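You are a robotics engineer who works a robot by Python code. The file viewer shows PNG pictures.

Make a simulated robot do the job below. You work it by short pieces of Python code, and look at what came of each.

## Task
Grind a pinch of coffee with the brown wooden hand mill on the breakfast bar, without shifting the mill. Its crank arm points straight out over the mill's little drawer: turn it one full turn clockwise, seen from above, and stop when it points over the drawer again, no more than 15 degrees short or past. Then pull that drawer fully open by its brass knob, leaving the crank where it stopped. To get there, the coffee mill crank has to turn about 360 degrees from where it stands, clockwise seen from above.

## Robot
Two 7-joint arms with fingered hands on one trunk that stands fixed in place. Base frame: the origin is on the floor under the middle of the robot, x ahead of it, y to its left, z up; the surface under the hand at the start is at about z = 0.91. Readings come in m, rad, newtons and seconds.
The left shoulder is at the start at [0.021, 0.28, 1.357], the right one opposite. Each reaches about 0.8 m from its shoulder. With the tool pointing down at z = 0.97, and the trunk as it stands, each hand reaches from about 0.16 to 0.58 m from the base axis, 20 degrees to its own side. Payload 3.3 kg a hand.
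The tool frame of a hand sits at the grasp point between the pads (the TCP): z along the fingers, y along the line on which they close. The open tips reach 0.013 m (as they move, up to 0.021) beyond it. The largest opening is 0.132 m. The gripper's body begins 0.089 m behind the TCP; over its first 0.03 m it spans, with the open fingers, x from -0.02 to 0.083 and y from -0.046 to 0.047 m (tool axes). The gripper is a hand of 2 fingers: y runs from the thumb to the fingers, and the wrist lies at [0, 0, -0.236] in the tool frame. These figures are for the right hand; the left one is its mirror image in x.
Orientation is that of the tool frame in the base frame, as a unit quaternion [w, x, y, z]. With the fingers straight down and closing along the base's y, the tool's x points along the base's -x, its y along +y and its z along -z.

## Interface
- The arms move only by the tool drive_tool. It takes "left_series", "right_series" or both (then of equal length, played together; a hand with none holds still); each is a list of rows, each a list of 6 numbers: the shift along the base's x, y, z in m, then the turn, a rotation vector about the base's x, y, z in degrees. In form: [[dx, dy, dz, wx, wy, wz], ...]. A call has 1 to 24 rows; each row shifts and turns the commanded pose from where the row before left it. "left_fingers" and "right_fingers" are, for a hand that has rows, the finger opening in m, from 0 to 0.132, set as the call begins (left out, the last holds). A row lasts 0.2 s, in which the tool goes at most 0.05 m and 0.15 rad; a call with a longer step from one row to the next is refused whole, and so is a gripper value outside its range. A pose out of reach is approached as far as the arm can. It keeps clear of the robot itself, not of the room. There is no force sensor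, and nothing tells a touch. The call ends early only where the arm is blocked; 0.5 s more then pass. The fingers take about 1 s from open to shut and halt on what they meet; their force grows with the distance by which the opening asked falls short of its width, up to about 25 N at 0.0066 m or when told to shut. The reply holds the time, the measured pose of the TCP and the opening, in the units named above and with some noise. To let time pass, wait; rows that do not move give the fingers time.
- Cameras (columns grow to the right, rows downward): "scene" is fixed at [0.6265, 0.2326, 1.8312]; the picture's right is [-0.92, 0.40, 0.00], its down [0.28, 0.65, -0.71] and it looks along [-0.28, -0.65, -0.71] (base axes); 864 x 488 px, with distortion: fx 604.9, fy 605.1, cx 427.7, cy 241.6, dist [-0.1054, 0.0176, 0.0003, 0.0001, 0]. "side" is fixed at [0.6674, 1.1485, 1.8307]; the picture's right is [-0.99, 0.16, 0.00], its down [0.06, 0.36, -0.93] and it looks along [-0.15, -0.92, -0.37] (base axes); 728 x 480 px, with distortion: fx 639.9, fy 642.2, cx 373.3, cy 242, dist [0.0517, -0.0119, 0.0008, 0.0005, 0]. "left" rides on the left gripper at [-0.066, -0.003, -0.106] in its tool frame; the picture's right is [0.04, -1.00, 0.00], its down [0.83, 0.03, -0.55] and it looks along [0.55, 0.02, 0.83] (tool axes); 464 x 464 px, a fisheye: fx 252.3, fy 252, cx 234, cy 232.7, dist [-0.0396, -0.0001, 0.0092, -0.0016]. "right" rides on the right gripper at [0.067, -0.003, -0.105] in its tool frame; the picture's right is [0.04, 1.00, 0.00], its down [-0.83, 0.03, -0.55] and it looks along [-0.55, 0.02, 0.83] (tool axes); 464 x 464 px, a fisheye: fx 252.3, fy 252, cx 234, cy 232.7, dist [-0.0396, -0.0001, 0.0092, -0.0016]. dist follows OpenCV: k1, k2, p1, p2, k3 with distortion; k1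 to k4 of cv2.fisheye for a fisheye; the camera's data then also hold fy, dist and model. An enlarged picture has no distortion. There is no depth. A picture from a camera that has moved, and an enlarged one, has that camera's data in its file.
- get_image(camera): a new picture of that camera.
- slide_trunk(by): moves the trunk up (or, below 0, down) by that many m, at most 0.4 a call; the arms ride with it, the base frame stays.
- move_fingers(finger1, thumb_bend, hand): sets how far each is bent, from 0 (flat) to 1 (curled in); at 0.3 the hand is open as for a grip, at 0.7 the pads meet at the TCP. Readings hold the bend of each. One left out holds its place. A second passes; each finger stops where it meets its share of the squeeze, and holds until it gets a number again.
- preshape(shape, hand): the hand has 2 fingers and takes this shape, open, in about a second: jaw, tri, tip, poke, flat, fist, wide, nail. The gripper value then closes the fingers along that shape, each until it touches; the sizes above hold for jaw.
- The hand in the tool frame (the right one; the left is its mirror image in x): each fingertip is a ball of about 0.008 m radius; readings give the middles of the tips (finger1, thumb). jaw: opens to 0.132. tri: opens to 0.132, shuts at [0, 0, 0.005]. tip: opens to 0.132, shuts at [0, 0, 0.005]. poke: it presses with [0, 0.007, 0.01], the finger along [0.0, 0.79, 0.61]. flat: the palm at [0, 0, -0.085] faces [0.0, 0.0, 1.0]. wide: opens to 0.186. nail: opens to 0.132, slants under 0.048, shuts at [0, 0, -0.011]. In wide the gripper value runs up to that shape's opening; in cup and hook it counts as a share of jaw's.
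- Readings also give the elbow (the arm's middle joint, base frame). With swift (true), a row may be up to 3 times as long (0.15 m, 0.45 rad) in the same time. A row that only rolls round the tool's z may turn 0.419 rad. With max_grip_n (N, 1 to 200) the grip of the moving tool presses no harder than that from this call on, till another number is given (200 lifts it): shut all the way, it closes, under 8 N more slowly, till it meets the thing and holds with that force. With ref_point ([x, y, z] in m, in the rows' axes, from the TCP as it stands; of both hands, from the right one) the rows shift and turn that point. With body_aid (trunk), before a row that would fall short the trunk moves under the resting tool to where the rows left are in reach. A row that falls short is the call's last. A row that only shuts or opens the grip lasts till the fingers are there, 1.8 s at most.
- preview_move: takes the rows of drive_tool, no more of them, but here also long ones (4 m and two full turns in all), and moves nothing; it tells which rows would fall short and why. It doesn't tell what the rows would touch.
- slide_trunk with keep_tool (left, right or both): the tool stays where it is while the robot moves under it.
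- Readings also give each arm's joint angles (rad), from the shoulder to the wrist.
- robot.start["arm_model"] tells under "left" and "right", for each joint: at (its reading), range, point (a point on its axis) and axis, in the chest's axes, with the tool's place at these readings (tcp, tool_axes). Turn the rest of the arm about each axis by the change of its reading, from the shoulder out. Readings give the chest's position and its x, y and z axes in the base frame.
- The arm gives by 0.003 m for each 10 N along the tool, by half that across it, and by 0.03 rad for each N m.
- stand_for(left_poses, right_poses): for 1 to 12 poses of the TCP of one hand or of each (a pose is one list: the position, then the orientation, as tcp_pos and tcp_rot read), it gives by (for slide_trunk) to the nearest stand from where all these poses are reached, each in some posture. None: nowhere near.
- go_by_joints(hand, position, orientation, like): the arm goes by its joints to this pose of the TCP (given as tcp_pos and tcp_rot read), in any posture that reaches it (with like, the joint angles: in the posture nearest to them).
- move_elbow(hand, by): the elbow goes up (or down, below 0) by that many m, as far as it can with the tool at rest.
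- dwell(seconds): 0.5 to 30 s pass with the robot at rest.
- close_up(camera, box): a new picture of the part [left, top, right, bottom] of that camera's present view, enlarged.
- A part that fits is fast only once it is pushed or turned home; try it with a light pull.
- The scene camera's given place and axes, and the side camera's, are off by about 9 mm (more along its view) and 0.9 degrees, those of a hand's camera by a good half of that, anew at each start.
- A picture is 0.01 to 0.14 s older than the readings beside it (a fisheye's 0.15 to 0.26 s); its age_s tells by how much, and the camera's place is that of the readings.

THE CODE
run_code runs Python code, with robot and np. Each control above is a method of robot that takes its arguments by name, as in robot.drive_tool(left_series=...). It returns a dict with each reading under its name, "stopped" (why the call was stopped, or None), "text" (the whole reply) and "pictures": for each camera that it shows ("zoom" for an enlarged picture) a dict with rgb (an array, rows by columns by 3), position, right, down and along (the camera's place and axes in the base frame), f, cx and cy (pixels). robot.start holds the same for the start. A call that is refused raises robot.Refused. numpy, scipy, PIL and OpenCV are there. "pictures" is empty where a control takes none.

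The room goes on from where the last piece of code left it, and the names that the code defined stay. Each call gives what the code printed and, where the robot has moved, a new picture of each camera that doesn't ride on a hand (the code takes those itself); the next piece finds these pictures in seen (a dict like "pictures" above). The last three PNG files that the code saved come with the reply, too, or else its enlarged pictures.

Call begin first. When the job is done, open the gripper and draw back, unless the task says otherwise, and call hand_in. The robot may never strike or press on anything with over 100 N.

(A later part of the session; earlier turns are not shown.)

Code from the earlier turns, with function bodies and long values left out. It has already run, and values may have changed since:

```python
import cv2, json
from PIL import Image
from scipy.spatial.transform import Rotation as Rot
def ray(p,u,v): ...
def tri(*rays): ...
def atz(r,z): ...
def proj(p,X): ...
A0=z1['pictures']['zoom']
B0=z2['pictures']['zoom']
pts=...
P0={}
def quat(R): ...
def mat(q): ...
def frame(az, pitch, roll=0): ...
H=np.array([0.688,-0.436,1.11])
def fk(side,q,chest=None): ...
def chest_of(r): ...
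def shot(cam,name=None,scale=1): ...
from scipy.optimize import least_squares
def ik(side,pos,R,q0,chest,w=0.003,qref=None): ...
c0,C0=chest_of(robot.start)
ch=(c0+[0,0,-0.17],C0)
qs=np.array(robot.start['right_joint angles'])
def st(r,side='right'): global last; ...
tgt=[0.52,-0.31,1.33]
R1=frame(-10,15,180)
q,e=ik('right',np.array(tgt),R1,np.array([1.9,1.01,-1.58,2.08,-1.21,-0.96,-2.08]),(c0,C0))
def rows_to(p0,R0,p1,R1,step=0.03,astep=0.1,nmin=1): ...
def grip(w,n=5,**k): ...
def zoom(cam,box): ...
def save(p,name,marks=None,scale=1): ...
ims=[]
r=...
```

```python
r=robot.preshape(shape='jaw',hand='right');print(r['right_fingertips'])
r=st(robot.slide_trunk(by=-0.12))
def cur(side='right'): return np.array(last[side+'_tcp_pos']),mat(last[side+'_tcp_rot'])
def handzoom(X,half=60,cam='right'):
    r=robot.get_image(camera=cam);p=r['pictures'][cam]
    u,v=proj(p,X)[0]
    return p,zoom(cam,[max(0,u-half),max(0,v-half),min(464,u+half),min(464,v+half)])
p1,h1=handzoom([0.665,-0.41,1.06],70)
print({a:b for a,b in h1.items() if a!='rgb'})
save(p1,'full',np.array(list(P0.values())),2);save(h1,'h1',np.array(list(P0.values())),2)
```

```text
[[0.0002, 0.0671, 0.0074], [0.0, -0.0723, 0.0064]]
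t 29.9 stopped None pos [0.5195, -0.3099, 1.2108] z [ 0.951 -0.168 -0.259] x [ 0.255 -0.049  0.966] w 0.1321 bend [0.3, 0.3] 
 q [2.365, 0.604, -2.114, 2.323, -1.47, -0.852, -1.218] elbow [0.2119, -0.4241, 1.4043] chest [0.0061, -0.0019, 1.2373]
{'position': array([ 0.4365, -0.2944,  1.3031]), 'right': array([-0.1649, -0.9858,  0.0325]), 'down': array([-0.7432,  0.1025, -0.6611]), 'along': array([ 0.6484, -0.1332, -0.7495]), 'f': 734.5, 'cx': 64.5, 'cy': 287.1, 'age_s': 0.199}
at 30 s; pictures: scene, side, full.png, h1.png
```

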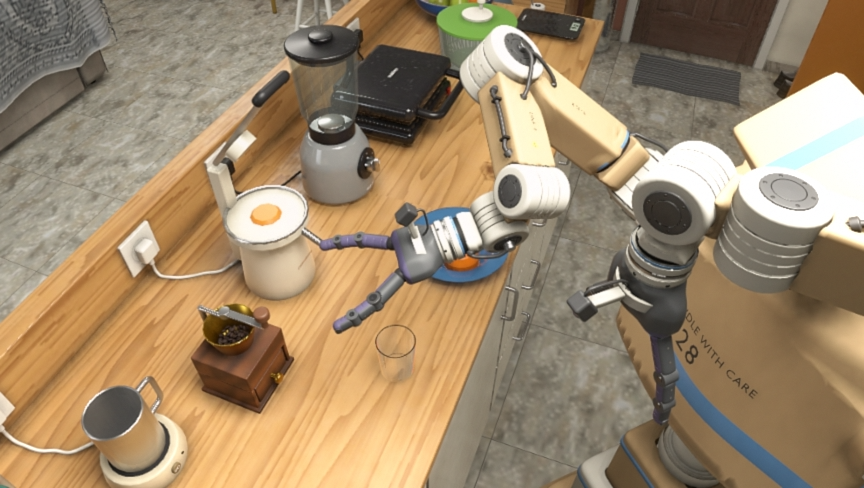

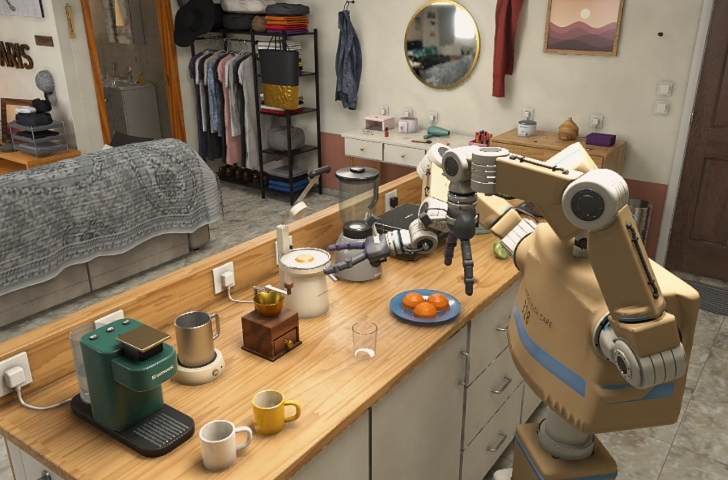

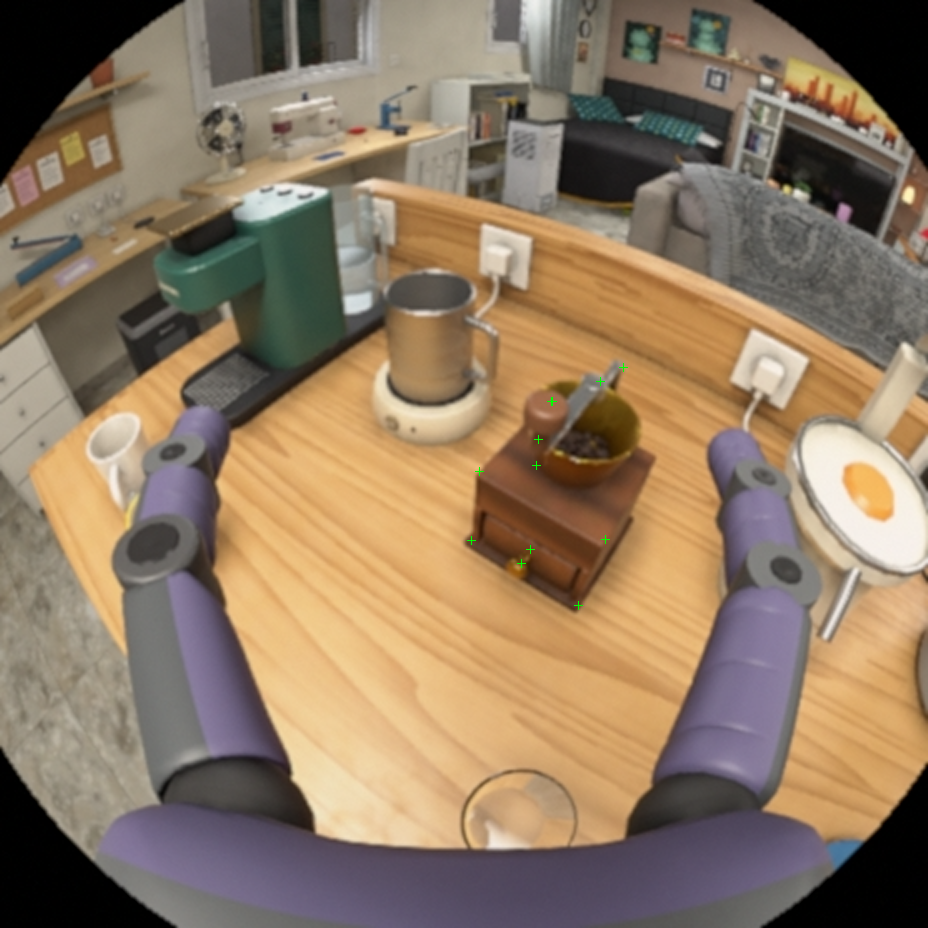

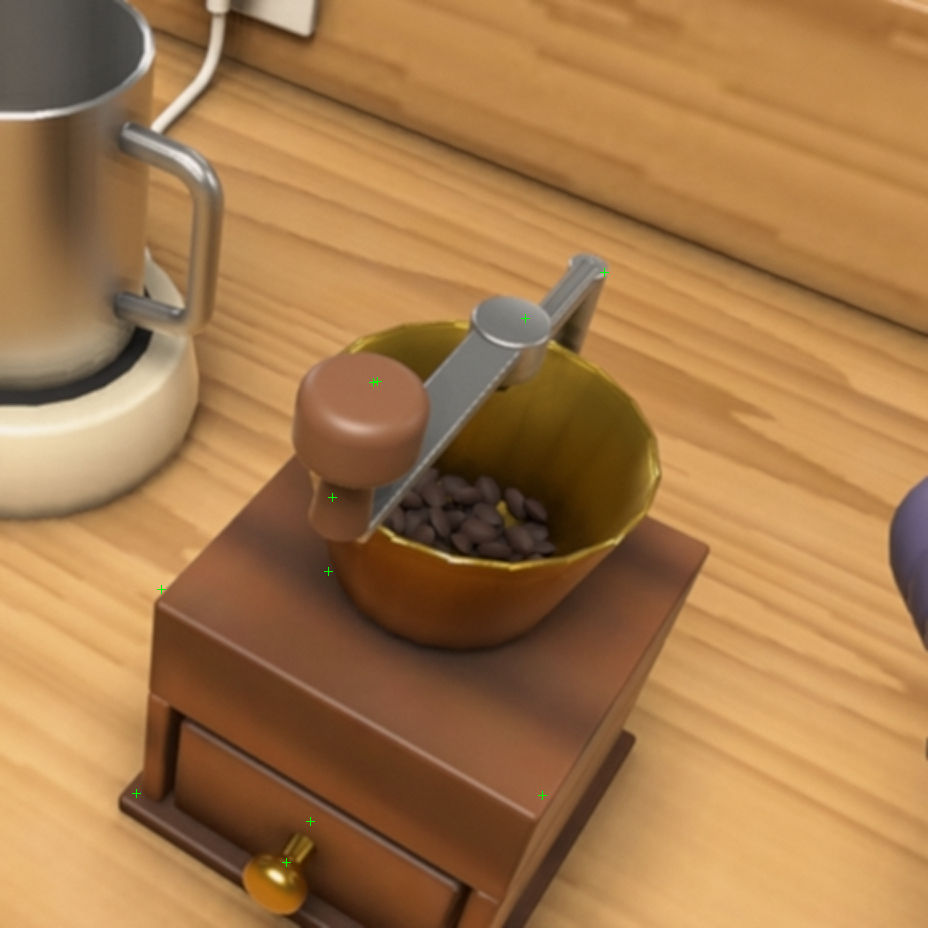

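```python
cmdP,cmdR=np.array([0.52,-0.31,1.21]),R1
def move(p,R=None,step=0.03,astep=0.1,nmin=1,show=True,preview=False,**k):
    global cmdP,cmdR
    R=cmdR if R is None else R
    rows=rows_to(cmdP,cmdR,p,R,step,astep,nmin)
    if preview:
        print(robot.preview_move(right_series=rows)['text']);return
    r=robot.drive_tool(right_series=rows,**k)
    cmdP,cmdR=np.array(p,float),R
    global last
    last=r
    if show or r['stopped']: st(r)
    if r['stopped']: raise RuntimeError('stopped')
    return r
Rg=frame(-13,15,180)
move([0.66,-0.41,1.21],Rg,preview=True)
move([0.66,-0.41,1.21],Rg)
r=st(robot.dwell(seconds=0.5))
p2,h2=handzoom([0.665,-0.41,1.08],80);st2=last
save(h2,'h2',None,2)
```

```text
every row is in reach
right fingertips at the last pose, as now bent (base frame): [[0.649, -0.484, 1.208], [0.681, -0.338, 1.209]]
t 31.6 stopped None pos [0.6604, -0.4094, 1.2104] z [ 0.94  -0.217 -0.262] x [ 0.256 -0.055  0.965] w 0.1321 bend [0.3, 0.3] 
 q [2.182, 0.815, -2.185, 1.641, -0.588, -0.693, -2.335] elbow [0.2112, -0.4778, 1.3425] chest [0.0078, -0.0021, 1.2357]
t 32.1 stopped None pos [0.6604, -0.4091, 1.2107] z [ 0.94  -0.218 -0.263] x [ 0.257 -0.056  0.965] w 0.1321 bend [0.3, 0.3] 
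 q [2.18, 0.817, -2.187, 1.641, -0.583, -0.693, -2.337] elbow [0.2111, -0.4788, 1.3446] chest [0.0076, -0.002, 1.2357]
at 32 s; pictures: scene, side, h2.png
```

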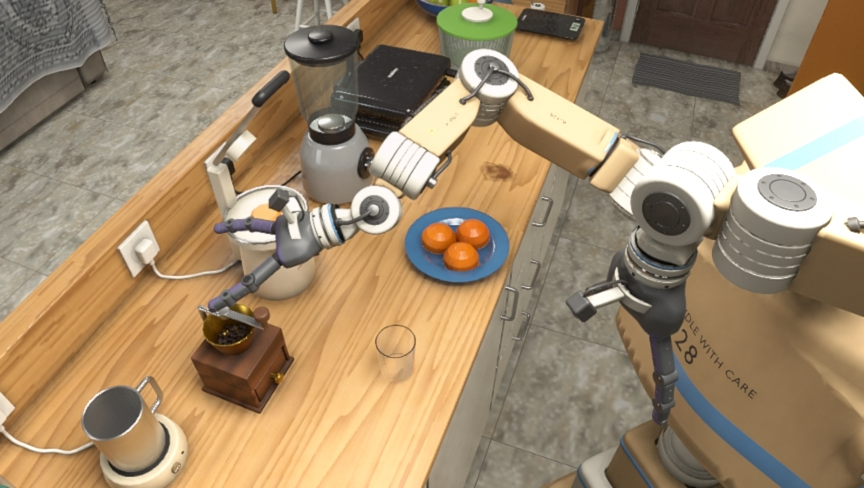

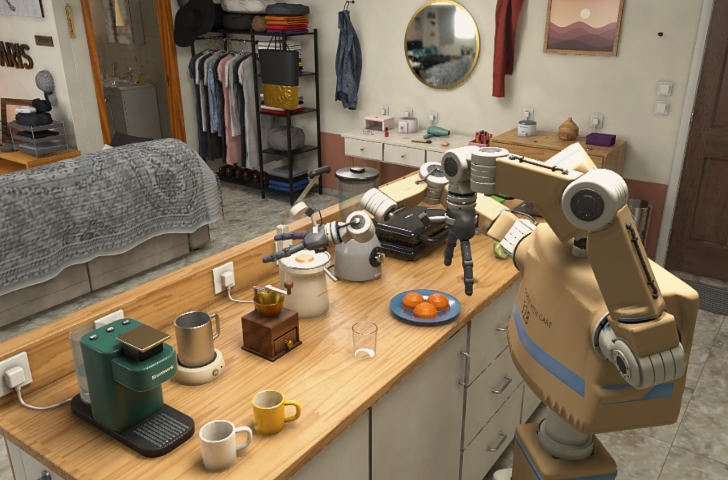

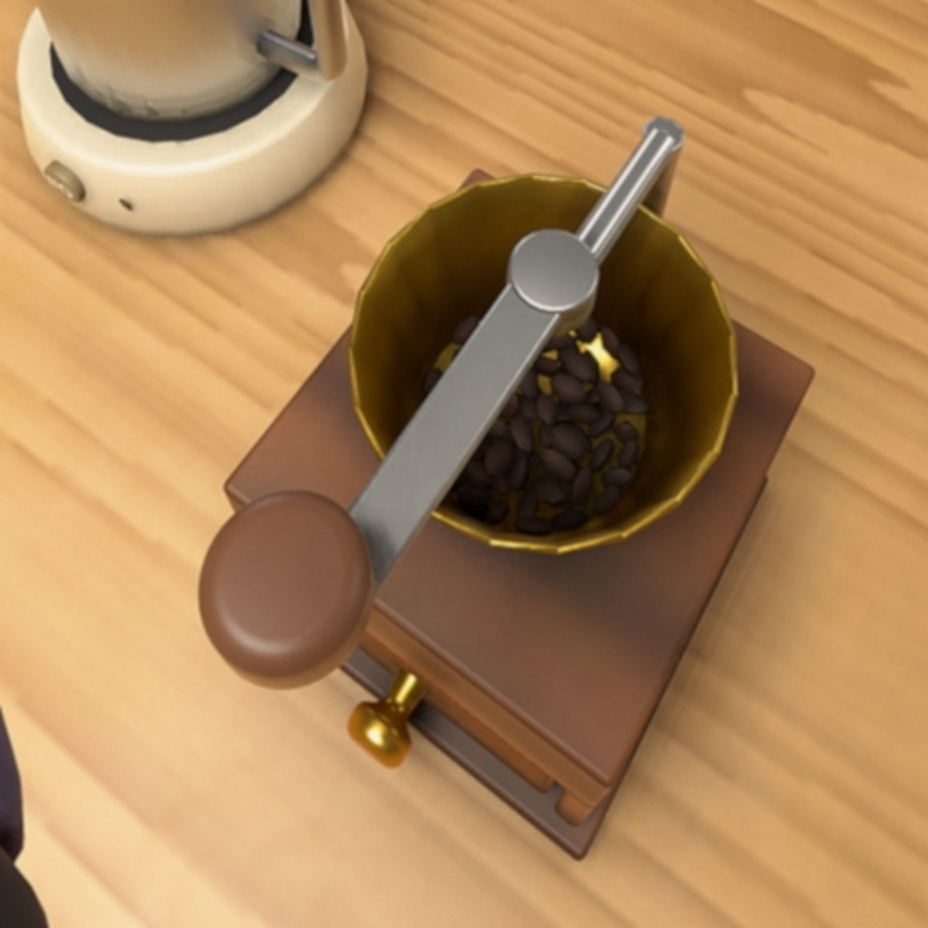

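```python
move([0.62,-0.29,1.19],frame(-20,15,180))
r=robot.dwell(seconds=0.5)
p3,h3=handzoom([0.665,-0.41,1.06],85)
save(h3,'h3',None,2)
move([0.56,-0.40,1.19],Rg)
move([0.55,-0.40,1.135],Rg)
r=robot.dwell(seconds=0.5)
p4,h4=handzoom([0.665,-0.41,1.05],95)
save(h4,'h4',None,2)
```

```text
t 33.6 stopped None pos [0.6186, -0.2883, 1.1917] z [ 0.908 -0.33  -0.259] x [ 0.241 -0.094  0.966] w 0.1321 bend [0.3, 0.3] 
 q [2.093, 0.37, -2.023, 1.716, -1.374, -0.881, -1.447] elbow [0.278, -0.3621, 1.366] chest [0.0072, -0.0014, 1.237]
t 36.2 stopped None pos [0.5585, -0.4011, 1.1885] z [ 0.941 -0.218 -0.261] x [ 0.254 -0.059  0.965] w 0.1321 bend [0.3, 0.3] 
 q [2.281, 1.023, -2.166, 2.128, -0.874, -0.93, -2.096] elbow [0.1633, -0.5177, 1.3349] chest [0.0072, -0.0024, 1.2365]
t 37.4 stopped None pos [0.551, -0.4021, 1.1365] z [ 0.941 -0.218 -0.261] x [ 0.254 -0.059  0.965] w 0.1321 bend [0.3, 0.3] 
 q [2.08, 1.114, -2.171, 2.166, -0.564, -1.08, -2.368] elbow [0.1617, -0.5317, 1.298] chest [0.0066, -0.0027, 1.2377]
at 38 s; pictures: scene, side, h3.png, h4.png
```

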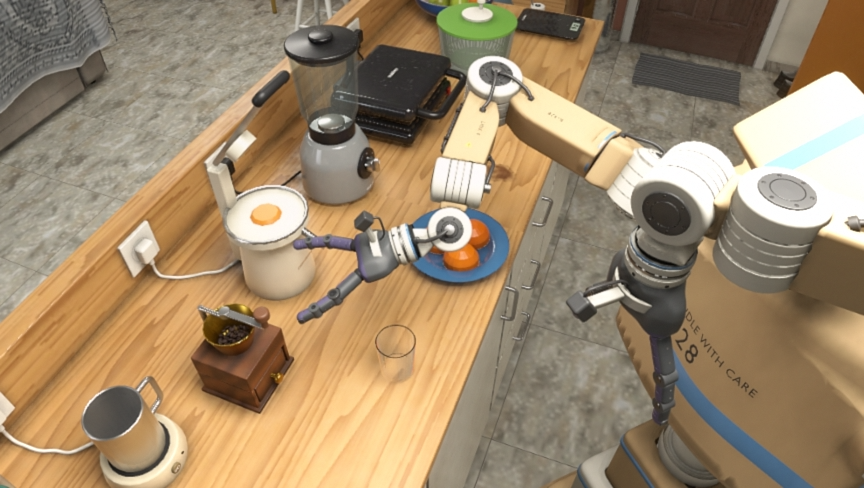

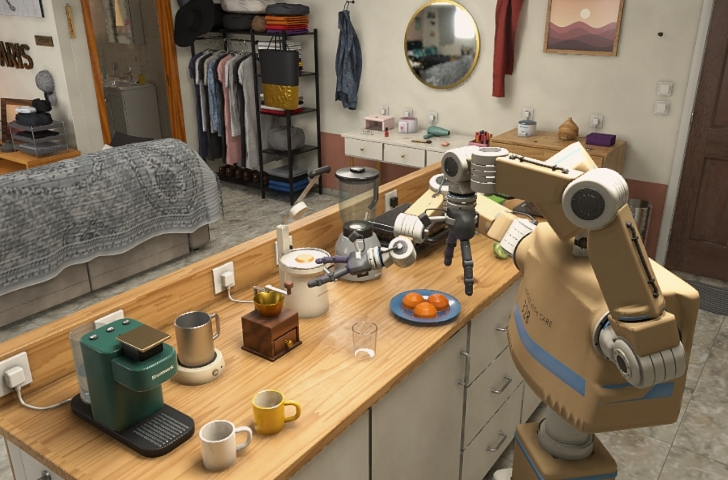

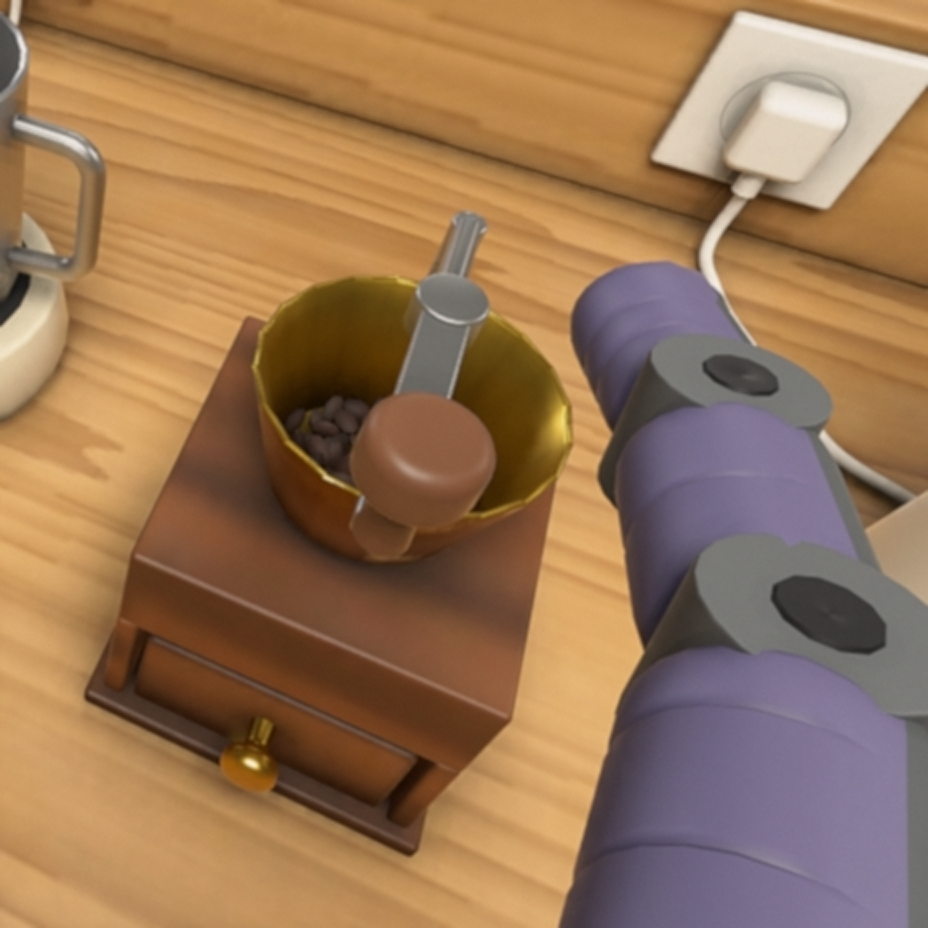

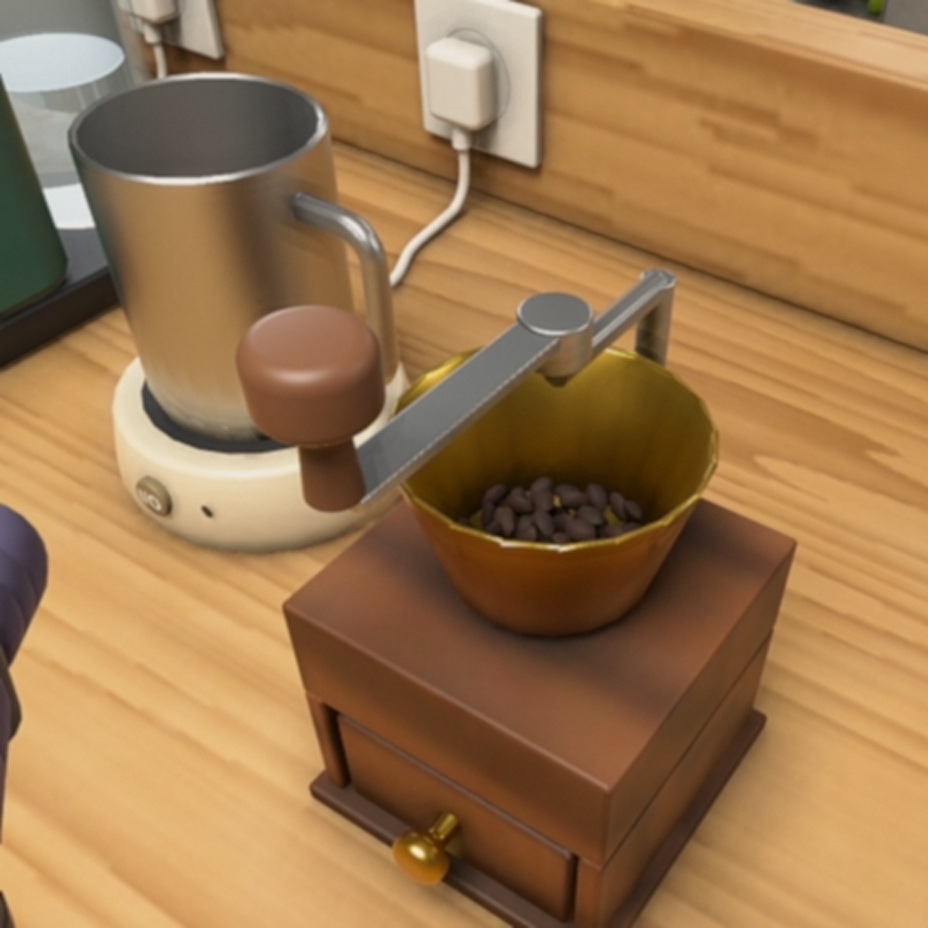

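```python
obs={'h1':(h1,2,{'hub':(511,321),'knobtop':(364,389),'topFL':(157,603),'topFR':(537,818),'topBR':(708,549),'dknob':(275,883),'post':(587,264)}),
'h2':(h2,2,{'hub':(554,270),'knobtop':(282,573),'topFL':(226,489),'topFR':(611,786),'topBR':(814,372),'topBL':(476,169),'dknob':(380,733),'post':(663,132)}),
'h3':(h3,2,{'hub':(452,299),'knobtop':(428,440),'topFL':(134,555),'topFR':(510,718),'topBL':(248,318),'dknob':(249,766),'post':(469,222)}),
'h4':(h4,2,{'hub':(555,312),'knobtop':(309,339),'topFL':(285,607),'topFR':(609,790),'topBR':(795,543),'dknob':(420,857),'post':(657,277)}),
'A':(A0,1,{k:v[0] for k,v in pts.items() if k in('hub','knobtop','topFL','topBL','topFR','dknob','post')}),
'B':(B0,1,{k:v[1] for k,v in pts.items() if k in('hub','knobtop','topFL','topBL','topFR','dknob','post')})}
def model(m):
    cx,cy,yaw,a,zt,zh,rk,zk,dphi,rd,zd,rp,zp,b=m
    f=np.array([np.cos(yaw),np.sin(yaw),0]);l=np.array([np.sin(yaw),-np.cos(yaw),0]);c=np.array([cx,cy,0]);Z=np.array([0,0,1.])
    return {'hub':c+zh*Z,'knobtop':c+rk*np.array([np.cos(yaw+dphi),np.sin(yaw+dphi),0])+zk*Z,'topFL':c+a*f+b*l+zt*Z,'topFR':c+a*f-b*l+zt*Z,'topBL':c-a*f+b*l+zt*Z,'topBR':c-a*f-b*l+zt*Z,'dknob':c+rd*f+zd*Z,'post':c-rp*f+zp*Z}
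def adj(p,d):
    # d: shift and turn in the camera's own axes
    C=np.stack([p['right'],p['down'],p['along']],1);q=dict(p);q['position']=p['position']+C@d[:3]
    C2=C@Rot.from_rotvec(d[3:]).as_matrix();q['right'],q['down'],q['along']=C2.T;return q
m0=np.array([0.688,-0.436,np.radians(135),0.055,1.005,1.088,0.078,1.122,0,0.072,0.937,0.053,1.071,0.055])
def cams(x):
    he=x[14:20];out={}
    for i,k in enumerate(obs):
        d=x[20+6*i:26+6*i];out[k]=adj(obs[k][0],d+(he if k[0]=='h' else 0))
    return out
def res(x):
    M=model(x[:14]);cs=cams(x);r=[]
    for i,(k,(p,s,o)) in enumerate(obs.items()):
        for n,uv in o.items():
            r+=list((proj(cs[k],M[n])[0]-((np.array(uv)+.5)/s-.5))*s/(3 if n in('knobtop','post','dknob') else 1.5))
        d=x[20+6*i:26+6*i]
        r+=list(d[:3]/(0.0005 if k[0]=='h' else 0.006))+list(d[3:]/(0.002 if k[0]=='h' else 0.01))
    r+=list(x[14:17]/0.003)+list(x[17:20]/0.006)
    return np.array(r)
s=least_squares(res,np.r_[m0,np.zeros(42)],x_scale=1e-3);X=s.x
sd=np.sqrt(np.diag(np.linalg.inv(s.jac.T@s.jac)))
print('cost',s.cost,len(s.fun));print(X[:14],np.degrees(X[2]),np.degrees(X[8]));print(sd[:14]);print('he',X[14:20],sd[14:20]);print(X[20:].reshape(6,6))
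M=model(X[:14]);CS=cams(X);print(M)
def circ(c,r,n=36): return np.array([c+r*np.array([np.cos(t),np.sin(t),0]) for t in np.linspace(0,2*np.pi,n,endpoint=False)])
def dots(p,P,scale=2,im=None):
    im=save(p,None,None,scale) if im is None else im
    for u,v in proj(p,P):
        if abs(u)<3000 and abs(v)<3000: cv2.circle(im,(int(round((u+.5)*scale-.5)),int(round((v+.5)*scale-.5))),1,(0,255,0),-1)
    return im
K=M['knobtop'];Z=np.array([0,0,1.])
PP=np.vstack([circ(K-0.004*Z,0.013),circ(K-0.014*Z,0.013),circ(K-0.036*Z,0.007),circ(M['hub'],0.009),list(M.values())])
ims=[dots(CS[k],PP) for k in('h1','h2','h3','h4')]
Image.fromarray(np.vstack([np.hstack([ims[0][200:700,150:750],ims[1][200:700,150:750]]),np.hstack([ims[2][150:650,150:750],ims[3][150:650,150:750]])])).save('fit.png')
```

```text
cost 14.143252822517479 128
[ 0.6774 -0.4247  2.3548  0.0538  1.0118  1.0973  0.0752  1.1292 -0.0042
  0.068   0.9448  0.05    1.0833  0.054 ] 134.9213357120306 -0.24078925157281744
[0.0027 0.0027 0.0038 0.0002 0.0032 0.003  0.0006 0.003  0.005  0.0006
 0.0035 0.0009 0.0032 0.0002]
he [-0.0014 -0.0006 -0.0002 -0.0016 -0.0055 -0.0027] [0.0026 0.0027 0.0027 0.0027 0.0029 0.0029]
[[ 0.0001  0.0003  0.0001 -0.0004  0.0004 -0.0002]
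 [-0.      0.0001  0.0003 -0.0013 -0.0009  0.0005]
 [-0.     -0.0005 -0.0002  0.0006 -0.0003 -0.001 ]
 [-0.0001  0.     -0.0002  0.0009  0.0002  0.0004]
 [ 0.0006  0.0001  0.0029 -0.0022  0.0058  0.0031]
 [ 0.001   0.0003 -0.0016  0.0013  0.0078  0.0041]]
{'hub': array([ 0.6774, -0.4247,  1.0973]), 'knobtop': array([ 0.6246, -0.3712,  1.1292]), 'topFL': array([ 0.6777, -0.3484,  1.0118]), 'topFR': array([ 0.6012, -0.4247,  1.0118]), 'topBL': array([ 0.7537, -0.4246,  1.0118]), 'topBR': array([ 0.6772, -0.501 ,  1.0118]), 'dknob': array([ 0.6294, -0.3765,  0.9448]), 'post': array([ 0.7127, -0.4601,  1.0833])}
at 38 s; pictures: fit.png
```

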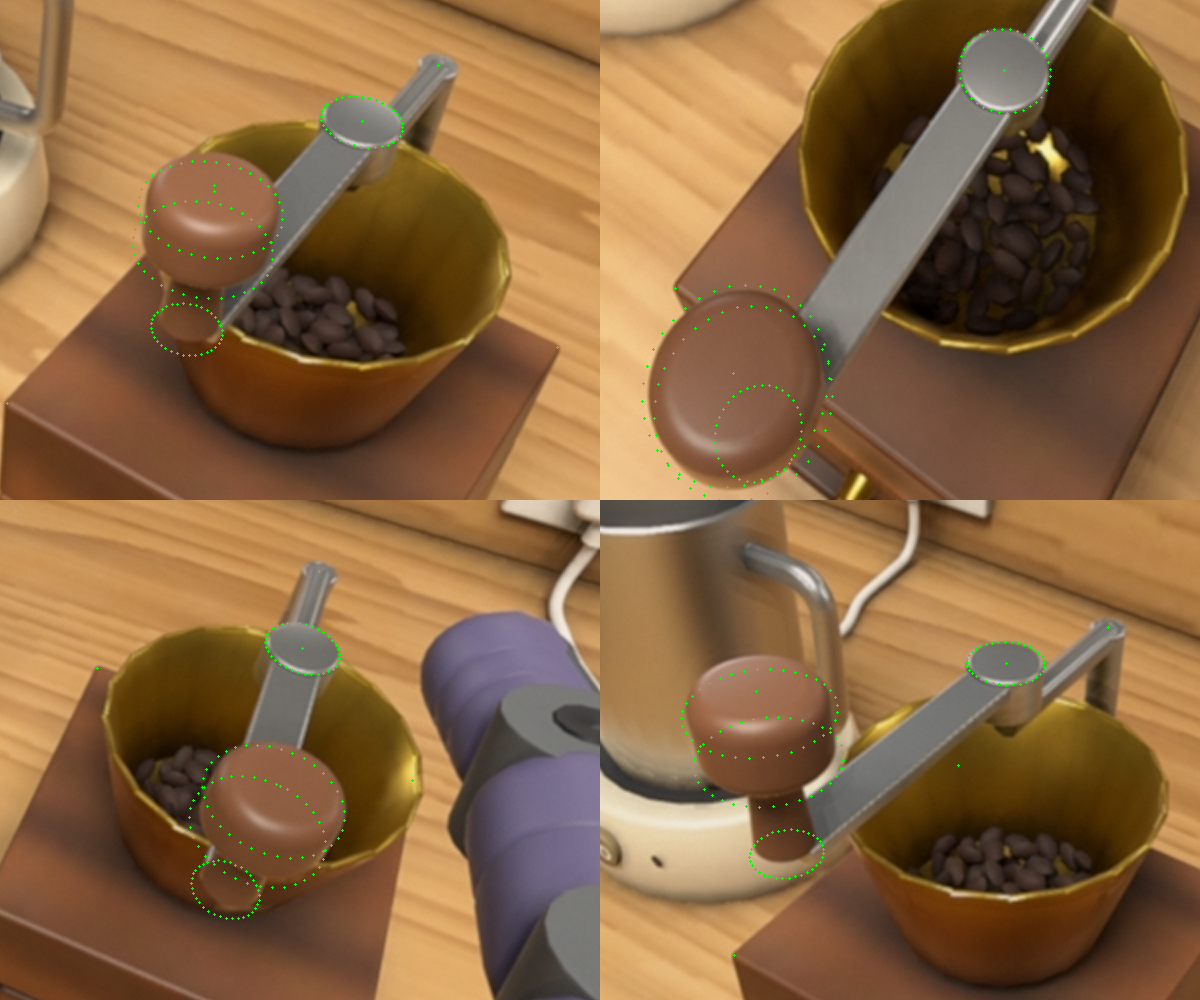

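```python
HUB=M['hub'].copy();RK=0.075
def cpos(th,z,c=None,r=None):
    c=HUB if c is None else c;r=RK if r is None else r
    return np.array([c[0]+r*np.cos(np.radians(th)),c[1]+r*np.sin(np.radians(th)),z])
def path(points,**k):
    global cmdP,last
    P=np.vstack([cmdP]+list(points));rows=[[float(x) for x in d]+[0,0,0] for d in np.diff(P,axis=0)]
    r=robot.drive_tool(right_series=rows,**k);last=r;cmdP=P[-1].copy()
    if r['stopped']: st(r);raise RuntimeError('stopped')
    return r
move([0.56,-0.39,1.175],right_fingers=0.045,show=False)
move(cpos(135,1.175),show=False)
r=robot.dwell(seconds=1.0);print(np.array(r['right_tcp_pos'])-cmdP)
dry=[]
for th in np.arange(135,-225,-30):
    r=path([cpos(t,1.175) for t in np.linspace(th,th-30,9)[1:]])
    e=np.array(r['right_tcp_pos'])-cmdP;t=np.radians(th-30)
    r2=robot.dwell(seconds=0.5);e2=np.array(r2['right_tcp_pos'])-cmdP
    u=np.array([np.cos(t),np.sin(t),0]);v=np.array([np.sin(t),-np.cos(t),0])
    print(th-30,'rad/tan/z mm',(1e3*np.array([e@u,e@v,e[2]])).round(1),(1e3*np.array([e2@u,e2@v,e2[2]])).round(1),'rot',np.degrees(Rot.from_matrix(mat(r['right_tcp_rot'])@Rg.T).as_rotvec()).round(1),r['right_joint angles'],r['chest position'],r['t'])
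    dry.append((th-30,e,e2))
```

```text
[-0.     -0.0004  0.0021]
105 rad/tan/z mm [-0.2 -0.9  0.5] [-0.4 -1.2  0.4] rot [ 0.   0.1 -0. ] [2.021, 0.716, -2.056, 1.677, -0.681, -0.869, -2.229] [0.0078, -0.002, 1.2379] 43.3
75 rad/tan/z mm [ 0.5  1.9 -0.2] [ 0.4  1.9 -0.2] rot [ 0.   0.1 -0. ] [1.977, 0.628, -2.073, 1.466, -0.571, -0.766, -2.318] [0.0079, -0.0019, 1.2379] 46.0
45 rad/tan/z mm [ 0.7 -0.4 -1. ] [ 0.8 -0.7 -1. ] rot [-0.   0.1 -0.2] [1.937, 0.578, -2.105, 1.255, -0.459, -0.632, -2.407] [0.0082, -0.0021, 1.2379] 48.3
15 rad/tan/z mm [-0.6  0.2 -0.3] [-0.6  0.5 -0.4] rot [-0.   0.1 -0.2] [1.904, 0.574, -2.135, 1.093, -0.368, -0.499, -2.478] [0.0082, -0.002, 1.2379] 51.0
-15 rad/tan/z mm [-0.6  0.1 -0.3] [-0.3 -0.1 -0.4] rot [ 0.   0.2 -0.2] [1.902, 0.628, -2.161, 1.042, -0.309, -0.415, -2.529] [0.0081, -0.0024, 1.2379] 53.6
-45 rad/tan/z mm [ 1.4 -0.   0.3] [ 1.7 -0.   0.4] rot [-0.   0.1 -0.2] [1.937, 0.738, -2.187, 1.126, -0.269, -0.401, -2.571] [0.0073, -0.0018, 1.2378] 56.1
-75 rad/tan/z mm [-0.2 -0.1  1.2] [-0.3 -0.3  1.1] rot [-0.1  0.1 -0.1] [2.011, 0.885, -2.211, 1.321, -0.262, -0.463, -2.613] [0.007, -0.002, 1.2378] 58.5
-105 rad/tan/z mm [-0.2 -0.1  0.4] [-0.3 -0.4  0.2] rot [-0.   0.1 -0.2] [2.086, 1.021, -2.222, 1.543, -0.29, -0.562, -2.644] [0.0067, -0.0027, 1.2387] 60.9
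-135 rad/tan/z mm [ 0.4  0.1 -0.2] [ 0.1  0.1 -0.1] rot [-0.   0.1 -0.2] [2.135, 1.101, -2.21, 1.747, -0.36, -0.686, -2.625] [0.0066, -0.0027, 1.2387] 63.4
-165 rad/tan/z mm [-1.4 -0.6  0.4] [-1.7 -0.2  0.2] rot [-0.   0.1 -0.2] [2.149, 1.089, -2.173, 1.885, -0.48, -0.808, -2.513] [0.0067, -0.0025, 1.2387] 66.0
-195 rad/tan/z mm [ 0.6 -0.   0. ] [ 0.6 -0.5  0. ] rot [-0.1  0.2 -0.1] [2.119, 0.984, -2.117, 1.927, -0.627, -0.899, -2.339] [0.0068, -0.0022, 1.2387] 68.3
-225 rad/tan/z mm [-0.   0.2  0.2] [-0.  -0.   0.5] rot [-0.1  0.2 -0.1] [2.068, 0.841, -2.061, 1.847, -0.724, -0.916, -2.217] [0.0073, -0.0025, 1.2379] 70.7
at 71 s; pictures: scene, side
```

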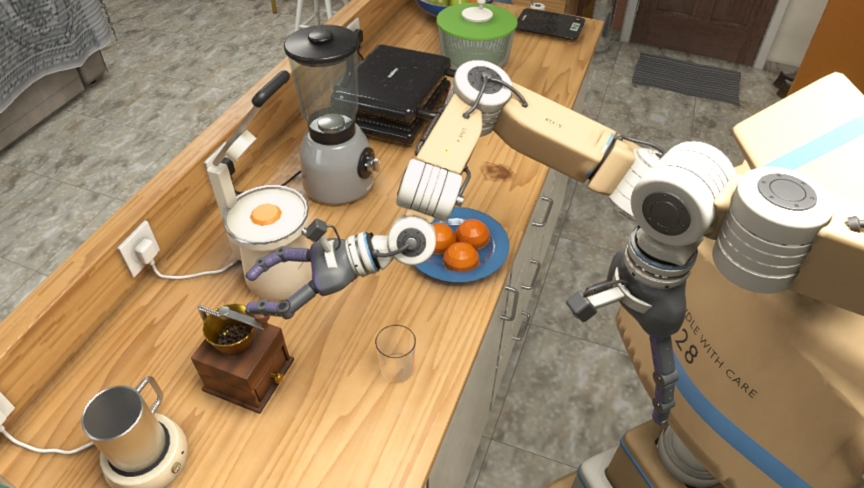

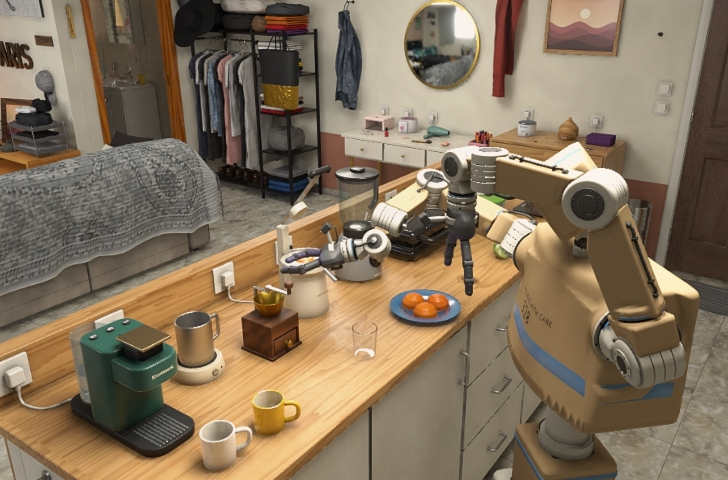

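```python
G=cpos(134.9,1.1215)
zt=Rg[:,2]
move(G-0.045*zt+[0,0,0.035],show=False)
move(G-0.035*zt,step=0.01,right_fingers=0.05)
r=st(robot.dwell(seconds=1.0));print(r['right_fingertips'])
def tips(r):
    p=np.array(r['right_tcp_pos']);R=mat(r['right_tcp_rot']);return np.array(r['right_fingertips'])@R.T+p
T5=tips(r);print(T5);r5=r
dA=X[20+24:26+24];dB=X[20+30:26+30];he=X[14:20]
a5=zoom('scene',[215,275,345,348]);b5=zoom('side',[245,255,345,321])
p5,h5=handzoom(r['right_tcp_pos'],105)
mk=np.vstack([T5,M['knobtop'],M['hub']])
save(adj(a5,dA),'a5',mk);save(adj(b5,dB),'b5',mk);save(adj(h5,he),'h5',mk,2)
```

```text
t 73.4 stopped None pos [0.5904, -0.3629, 1.1316] z [ 0.941 -0.216 -0.261] x [ 0.255 -0.057  0.965] w 0.0501 bend [0.55, 0.55] 
 q [1.993, 0.881, -2.101, 1.998, -0.689, -1.084, -2.176] elbow [0.2167, -0.4887, 1.3066] chest [0.007, -0.0027, 1.2379]
t 74.4 stopped None pos [0.5905, -0.3629, 1.1318] z [ 0.941 -0.216 -0.261] x [ 0.255 -0.057  0.965] w 0.0501 bend [0.55, 0.55] 
 q [1.995, 0.881, -2.101, 1.998, -0.688, -1.082, -2.176] elbow [0.2167, -0.4887, 1.3066] chest [0.0071, -0.0026, 1.2379]
[[-0.0005, 0.0329, 0.0042], [0.0003, -0.0327, 0.0044]]
[[ 0.587  -0.3958  1.1303]
 [ 0.602  -0.332   1.1309]]
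at 74 s; pictures: scene, side, a5.png, b5.png, h5.png
```

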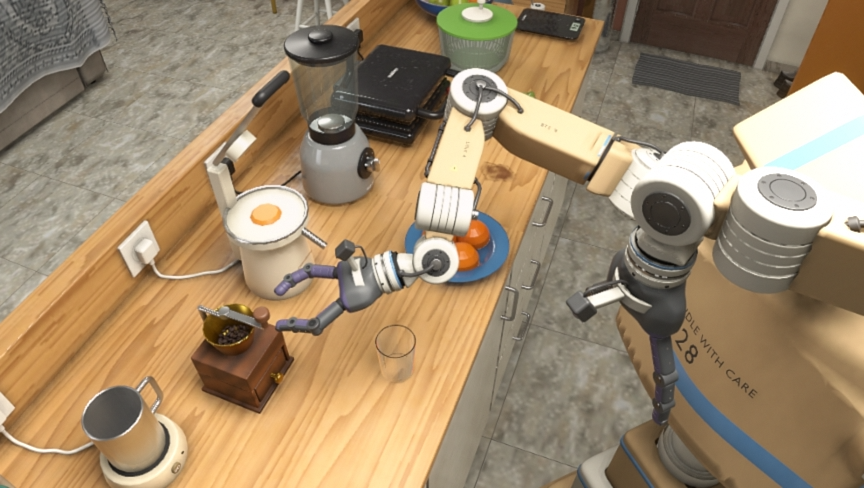

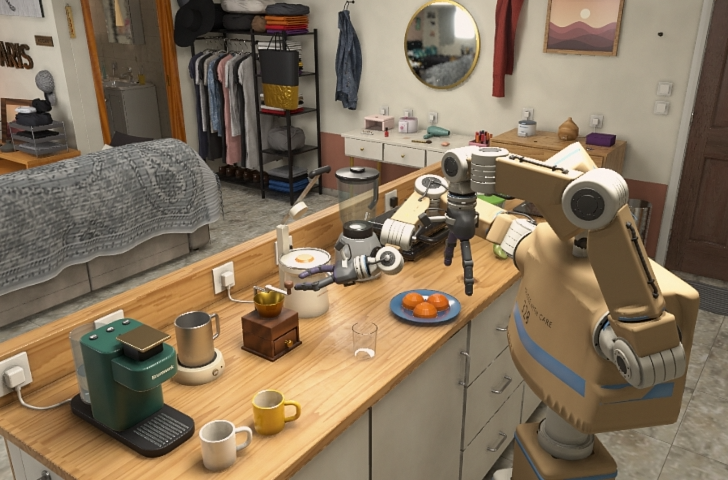

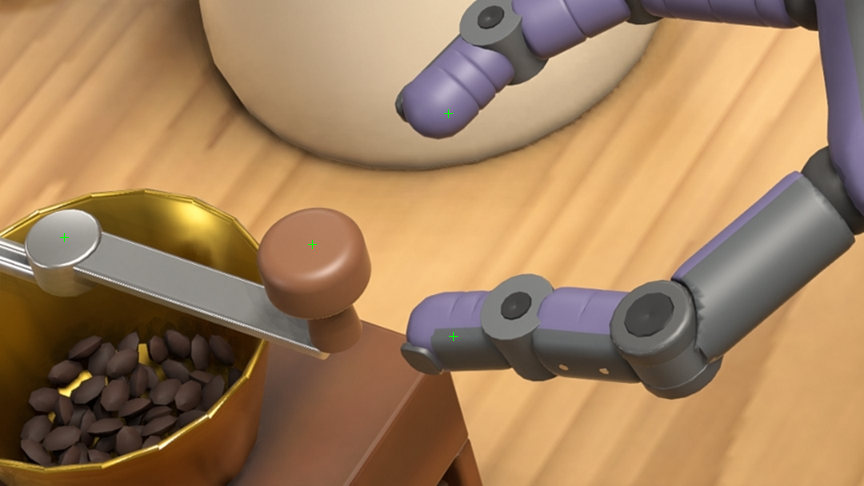

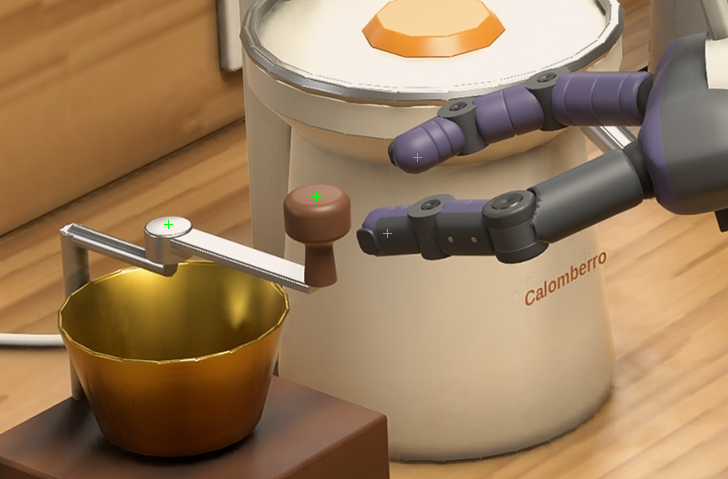

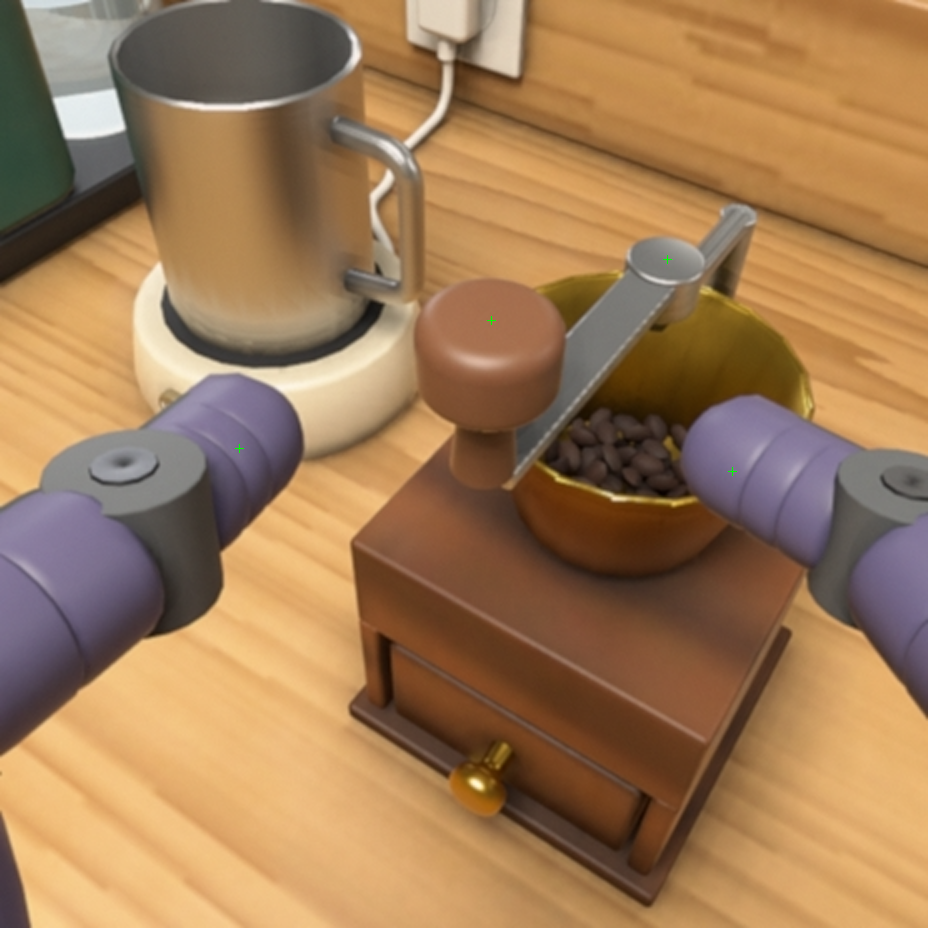

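```python
BOXA=[172,332,316,413];BOXB=[212,290,333,370]
refA=zoom('scene',BOXA);refB=zoom('side',BOXB)
def gray(p): return cv2.cvtColor(np.asarray(p['rgb']).astype(np.uint8),cv2.COLOR_RGB2GRAY).astype(np.float32)
off=np.array([0.002,-0.0018,0.0007])
HUB=M['hub']-off
fdir=np.array([np.cos(X[2]),np.sin(X[2]),0]);ldir=np.array([np.sin(X[2]),-np.cos(X[2]),0])
cor={k:M[k] for k in('topFL','topBL','topFR')}
cor['baseFL']=np.r_[M['hub'][:2],0.916]+0.059*(fdir+ldir);cor['baseBL']=np.r_[M['hub'][:2],0.916]+0.059*(-fdir+ldir);cor['baseFR']=np.r_[M['hub'][:2],0.916]+0.059*(fdir-ldir)
def shift(show=False):
    a=zoom('scene',BOXA);b=zoom('side',BOXB);out={};A_=[];y_=[]
    for ref,im,d,tag in((refA,a,dA,'A'),(refB,b,dB,'B')):
        g0,g1=gray(ref),gray(im);cam=adj(ref,d)
        for k,Xk in cor.items():
            u,v=proj(cam,Xk)[0].round().astype(int);h=16;s=45
            if min(u,v)<h or u+h>=g0.shape[1] or v+h>=g0.shape[0]: continue
            x0,y0=max(0,u-h-s),max(0,v-h-s)
            c=cv2.matchTemplate(g1[y0:v+h+s+1,x0:u+h+s+1],g0[v-h:v+h+1,u-h:u+h+1],cv2.TM_CCOEFF_NORMED)
            _,mx,_,(i,j)=cv2.minMaxLoc(c)
            if mx<0.9 or not(0<i<c.shape[1]-1 and 0<j<c.shape[0]-1): continue
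            di=.5*(c[j,i-1]-c[j,i+1])/(c[j,i-1]-2*c[j,i]+c[j,i+1]);dj=.5*(c[j-1,i]-c[j+1,i])/(c[j-1,i]-2*c[j,i]+c[j+1,i])
            duv=np.array([x0+i+di+h-u,y0+j+dj+h-v]);out[tag+k]=duv.round(1).tolist()
            rel=Xk-M['hub'];B_=[np.array([1.,0,0]),np.array([0,1.,0]),np.array([-rel[1],rel[0],0])]
            A_.append(np.stack([(proj(cam,Xk+1e-3*e)[0]-proj(cam,Xk)[0])*1e3 for e in B_],1));y_.append(duv)
    sol,rs,*_=np.linalg.lstsq(np.vstack(A_),np.concatenate(y_),rcond=None)
    print('mill shift mm',(sol[:2]*1e3).round(1),'turn deg',np.degrees(sol[2]).round(2),'n',len(y_),'rms px',np.sqrt(rs/(2*len(y_))).round(2))
    if show: print(out)
    return sol,a,b
G=cpos(134.9,1.1208)
move(G,step=0.008)
r=st(robot.dwell(seconds=0.5))
sol,a,b=shift(True)
a6=zoom('scene',[205,275,335,348]);b6=zoom('side',[245,255,345,321]);p6,h6=handzoom(r['right_tcp_pos'],105)
save(a6,'a6');save(b6,'b6');save(h6,'h6',None,2)
```

```text
t 75.6 stopped None pos [0.6225, -0.3701, 1.12] z [ 0.941 -0.218 -0.261] x [ 0.254 -0.059  0.965] w 0.0501 bend [0.55, 0.55] 
 q [1.97, 0.836, -2.175, 1.854, -0.476, -1.012, -2.32] elbow [0.2234, -0.4811, 1.304] chest [0.0074, -0.0026, 1.2379]
t 76.1 stopped None pos [0.622, -0.3702, 1.1203] z [ 0.941 -0.216 -0.261] x [ 0.255 -0.057  0.965] w 0.0501 bend [0.55, 0.55] 
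 q [1.97, 0.838, -2.175, 1.855, -0.473, -1.012, -2.321] elbow [0.2234, -0.4811, 1.304] chest [0.0072, -0.0026, 1.2379]
mill shift mm [ 0. -0.] turn deg 0.0 n 10 rms px [0.04]
{'AtopFL': [-0.1, -0.1], 'AtopBL': [0.0, 0.0], 'AbaseBL': [-0.0, 0.0], 'AbaseFR': [-0.0, 0.0], 'BtopFL': [-0.0, -0.0], 'BtopBL': [0.0, 0.0], 'BtopFR': [-0.0, -0.2], 'BbaseFL': [0.0, 0.0], 'BbaseBL': [0.0, 0.0], 'BbaseFR': [-0.0, 0.0]}
at 76 s; pictures: scene, side, a6.png, b6.png, h6.png
```

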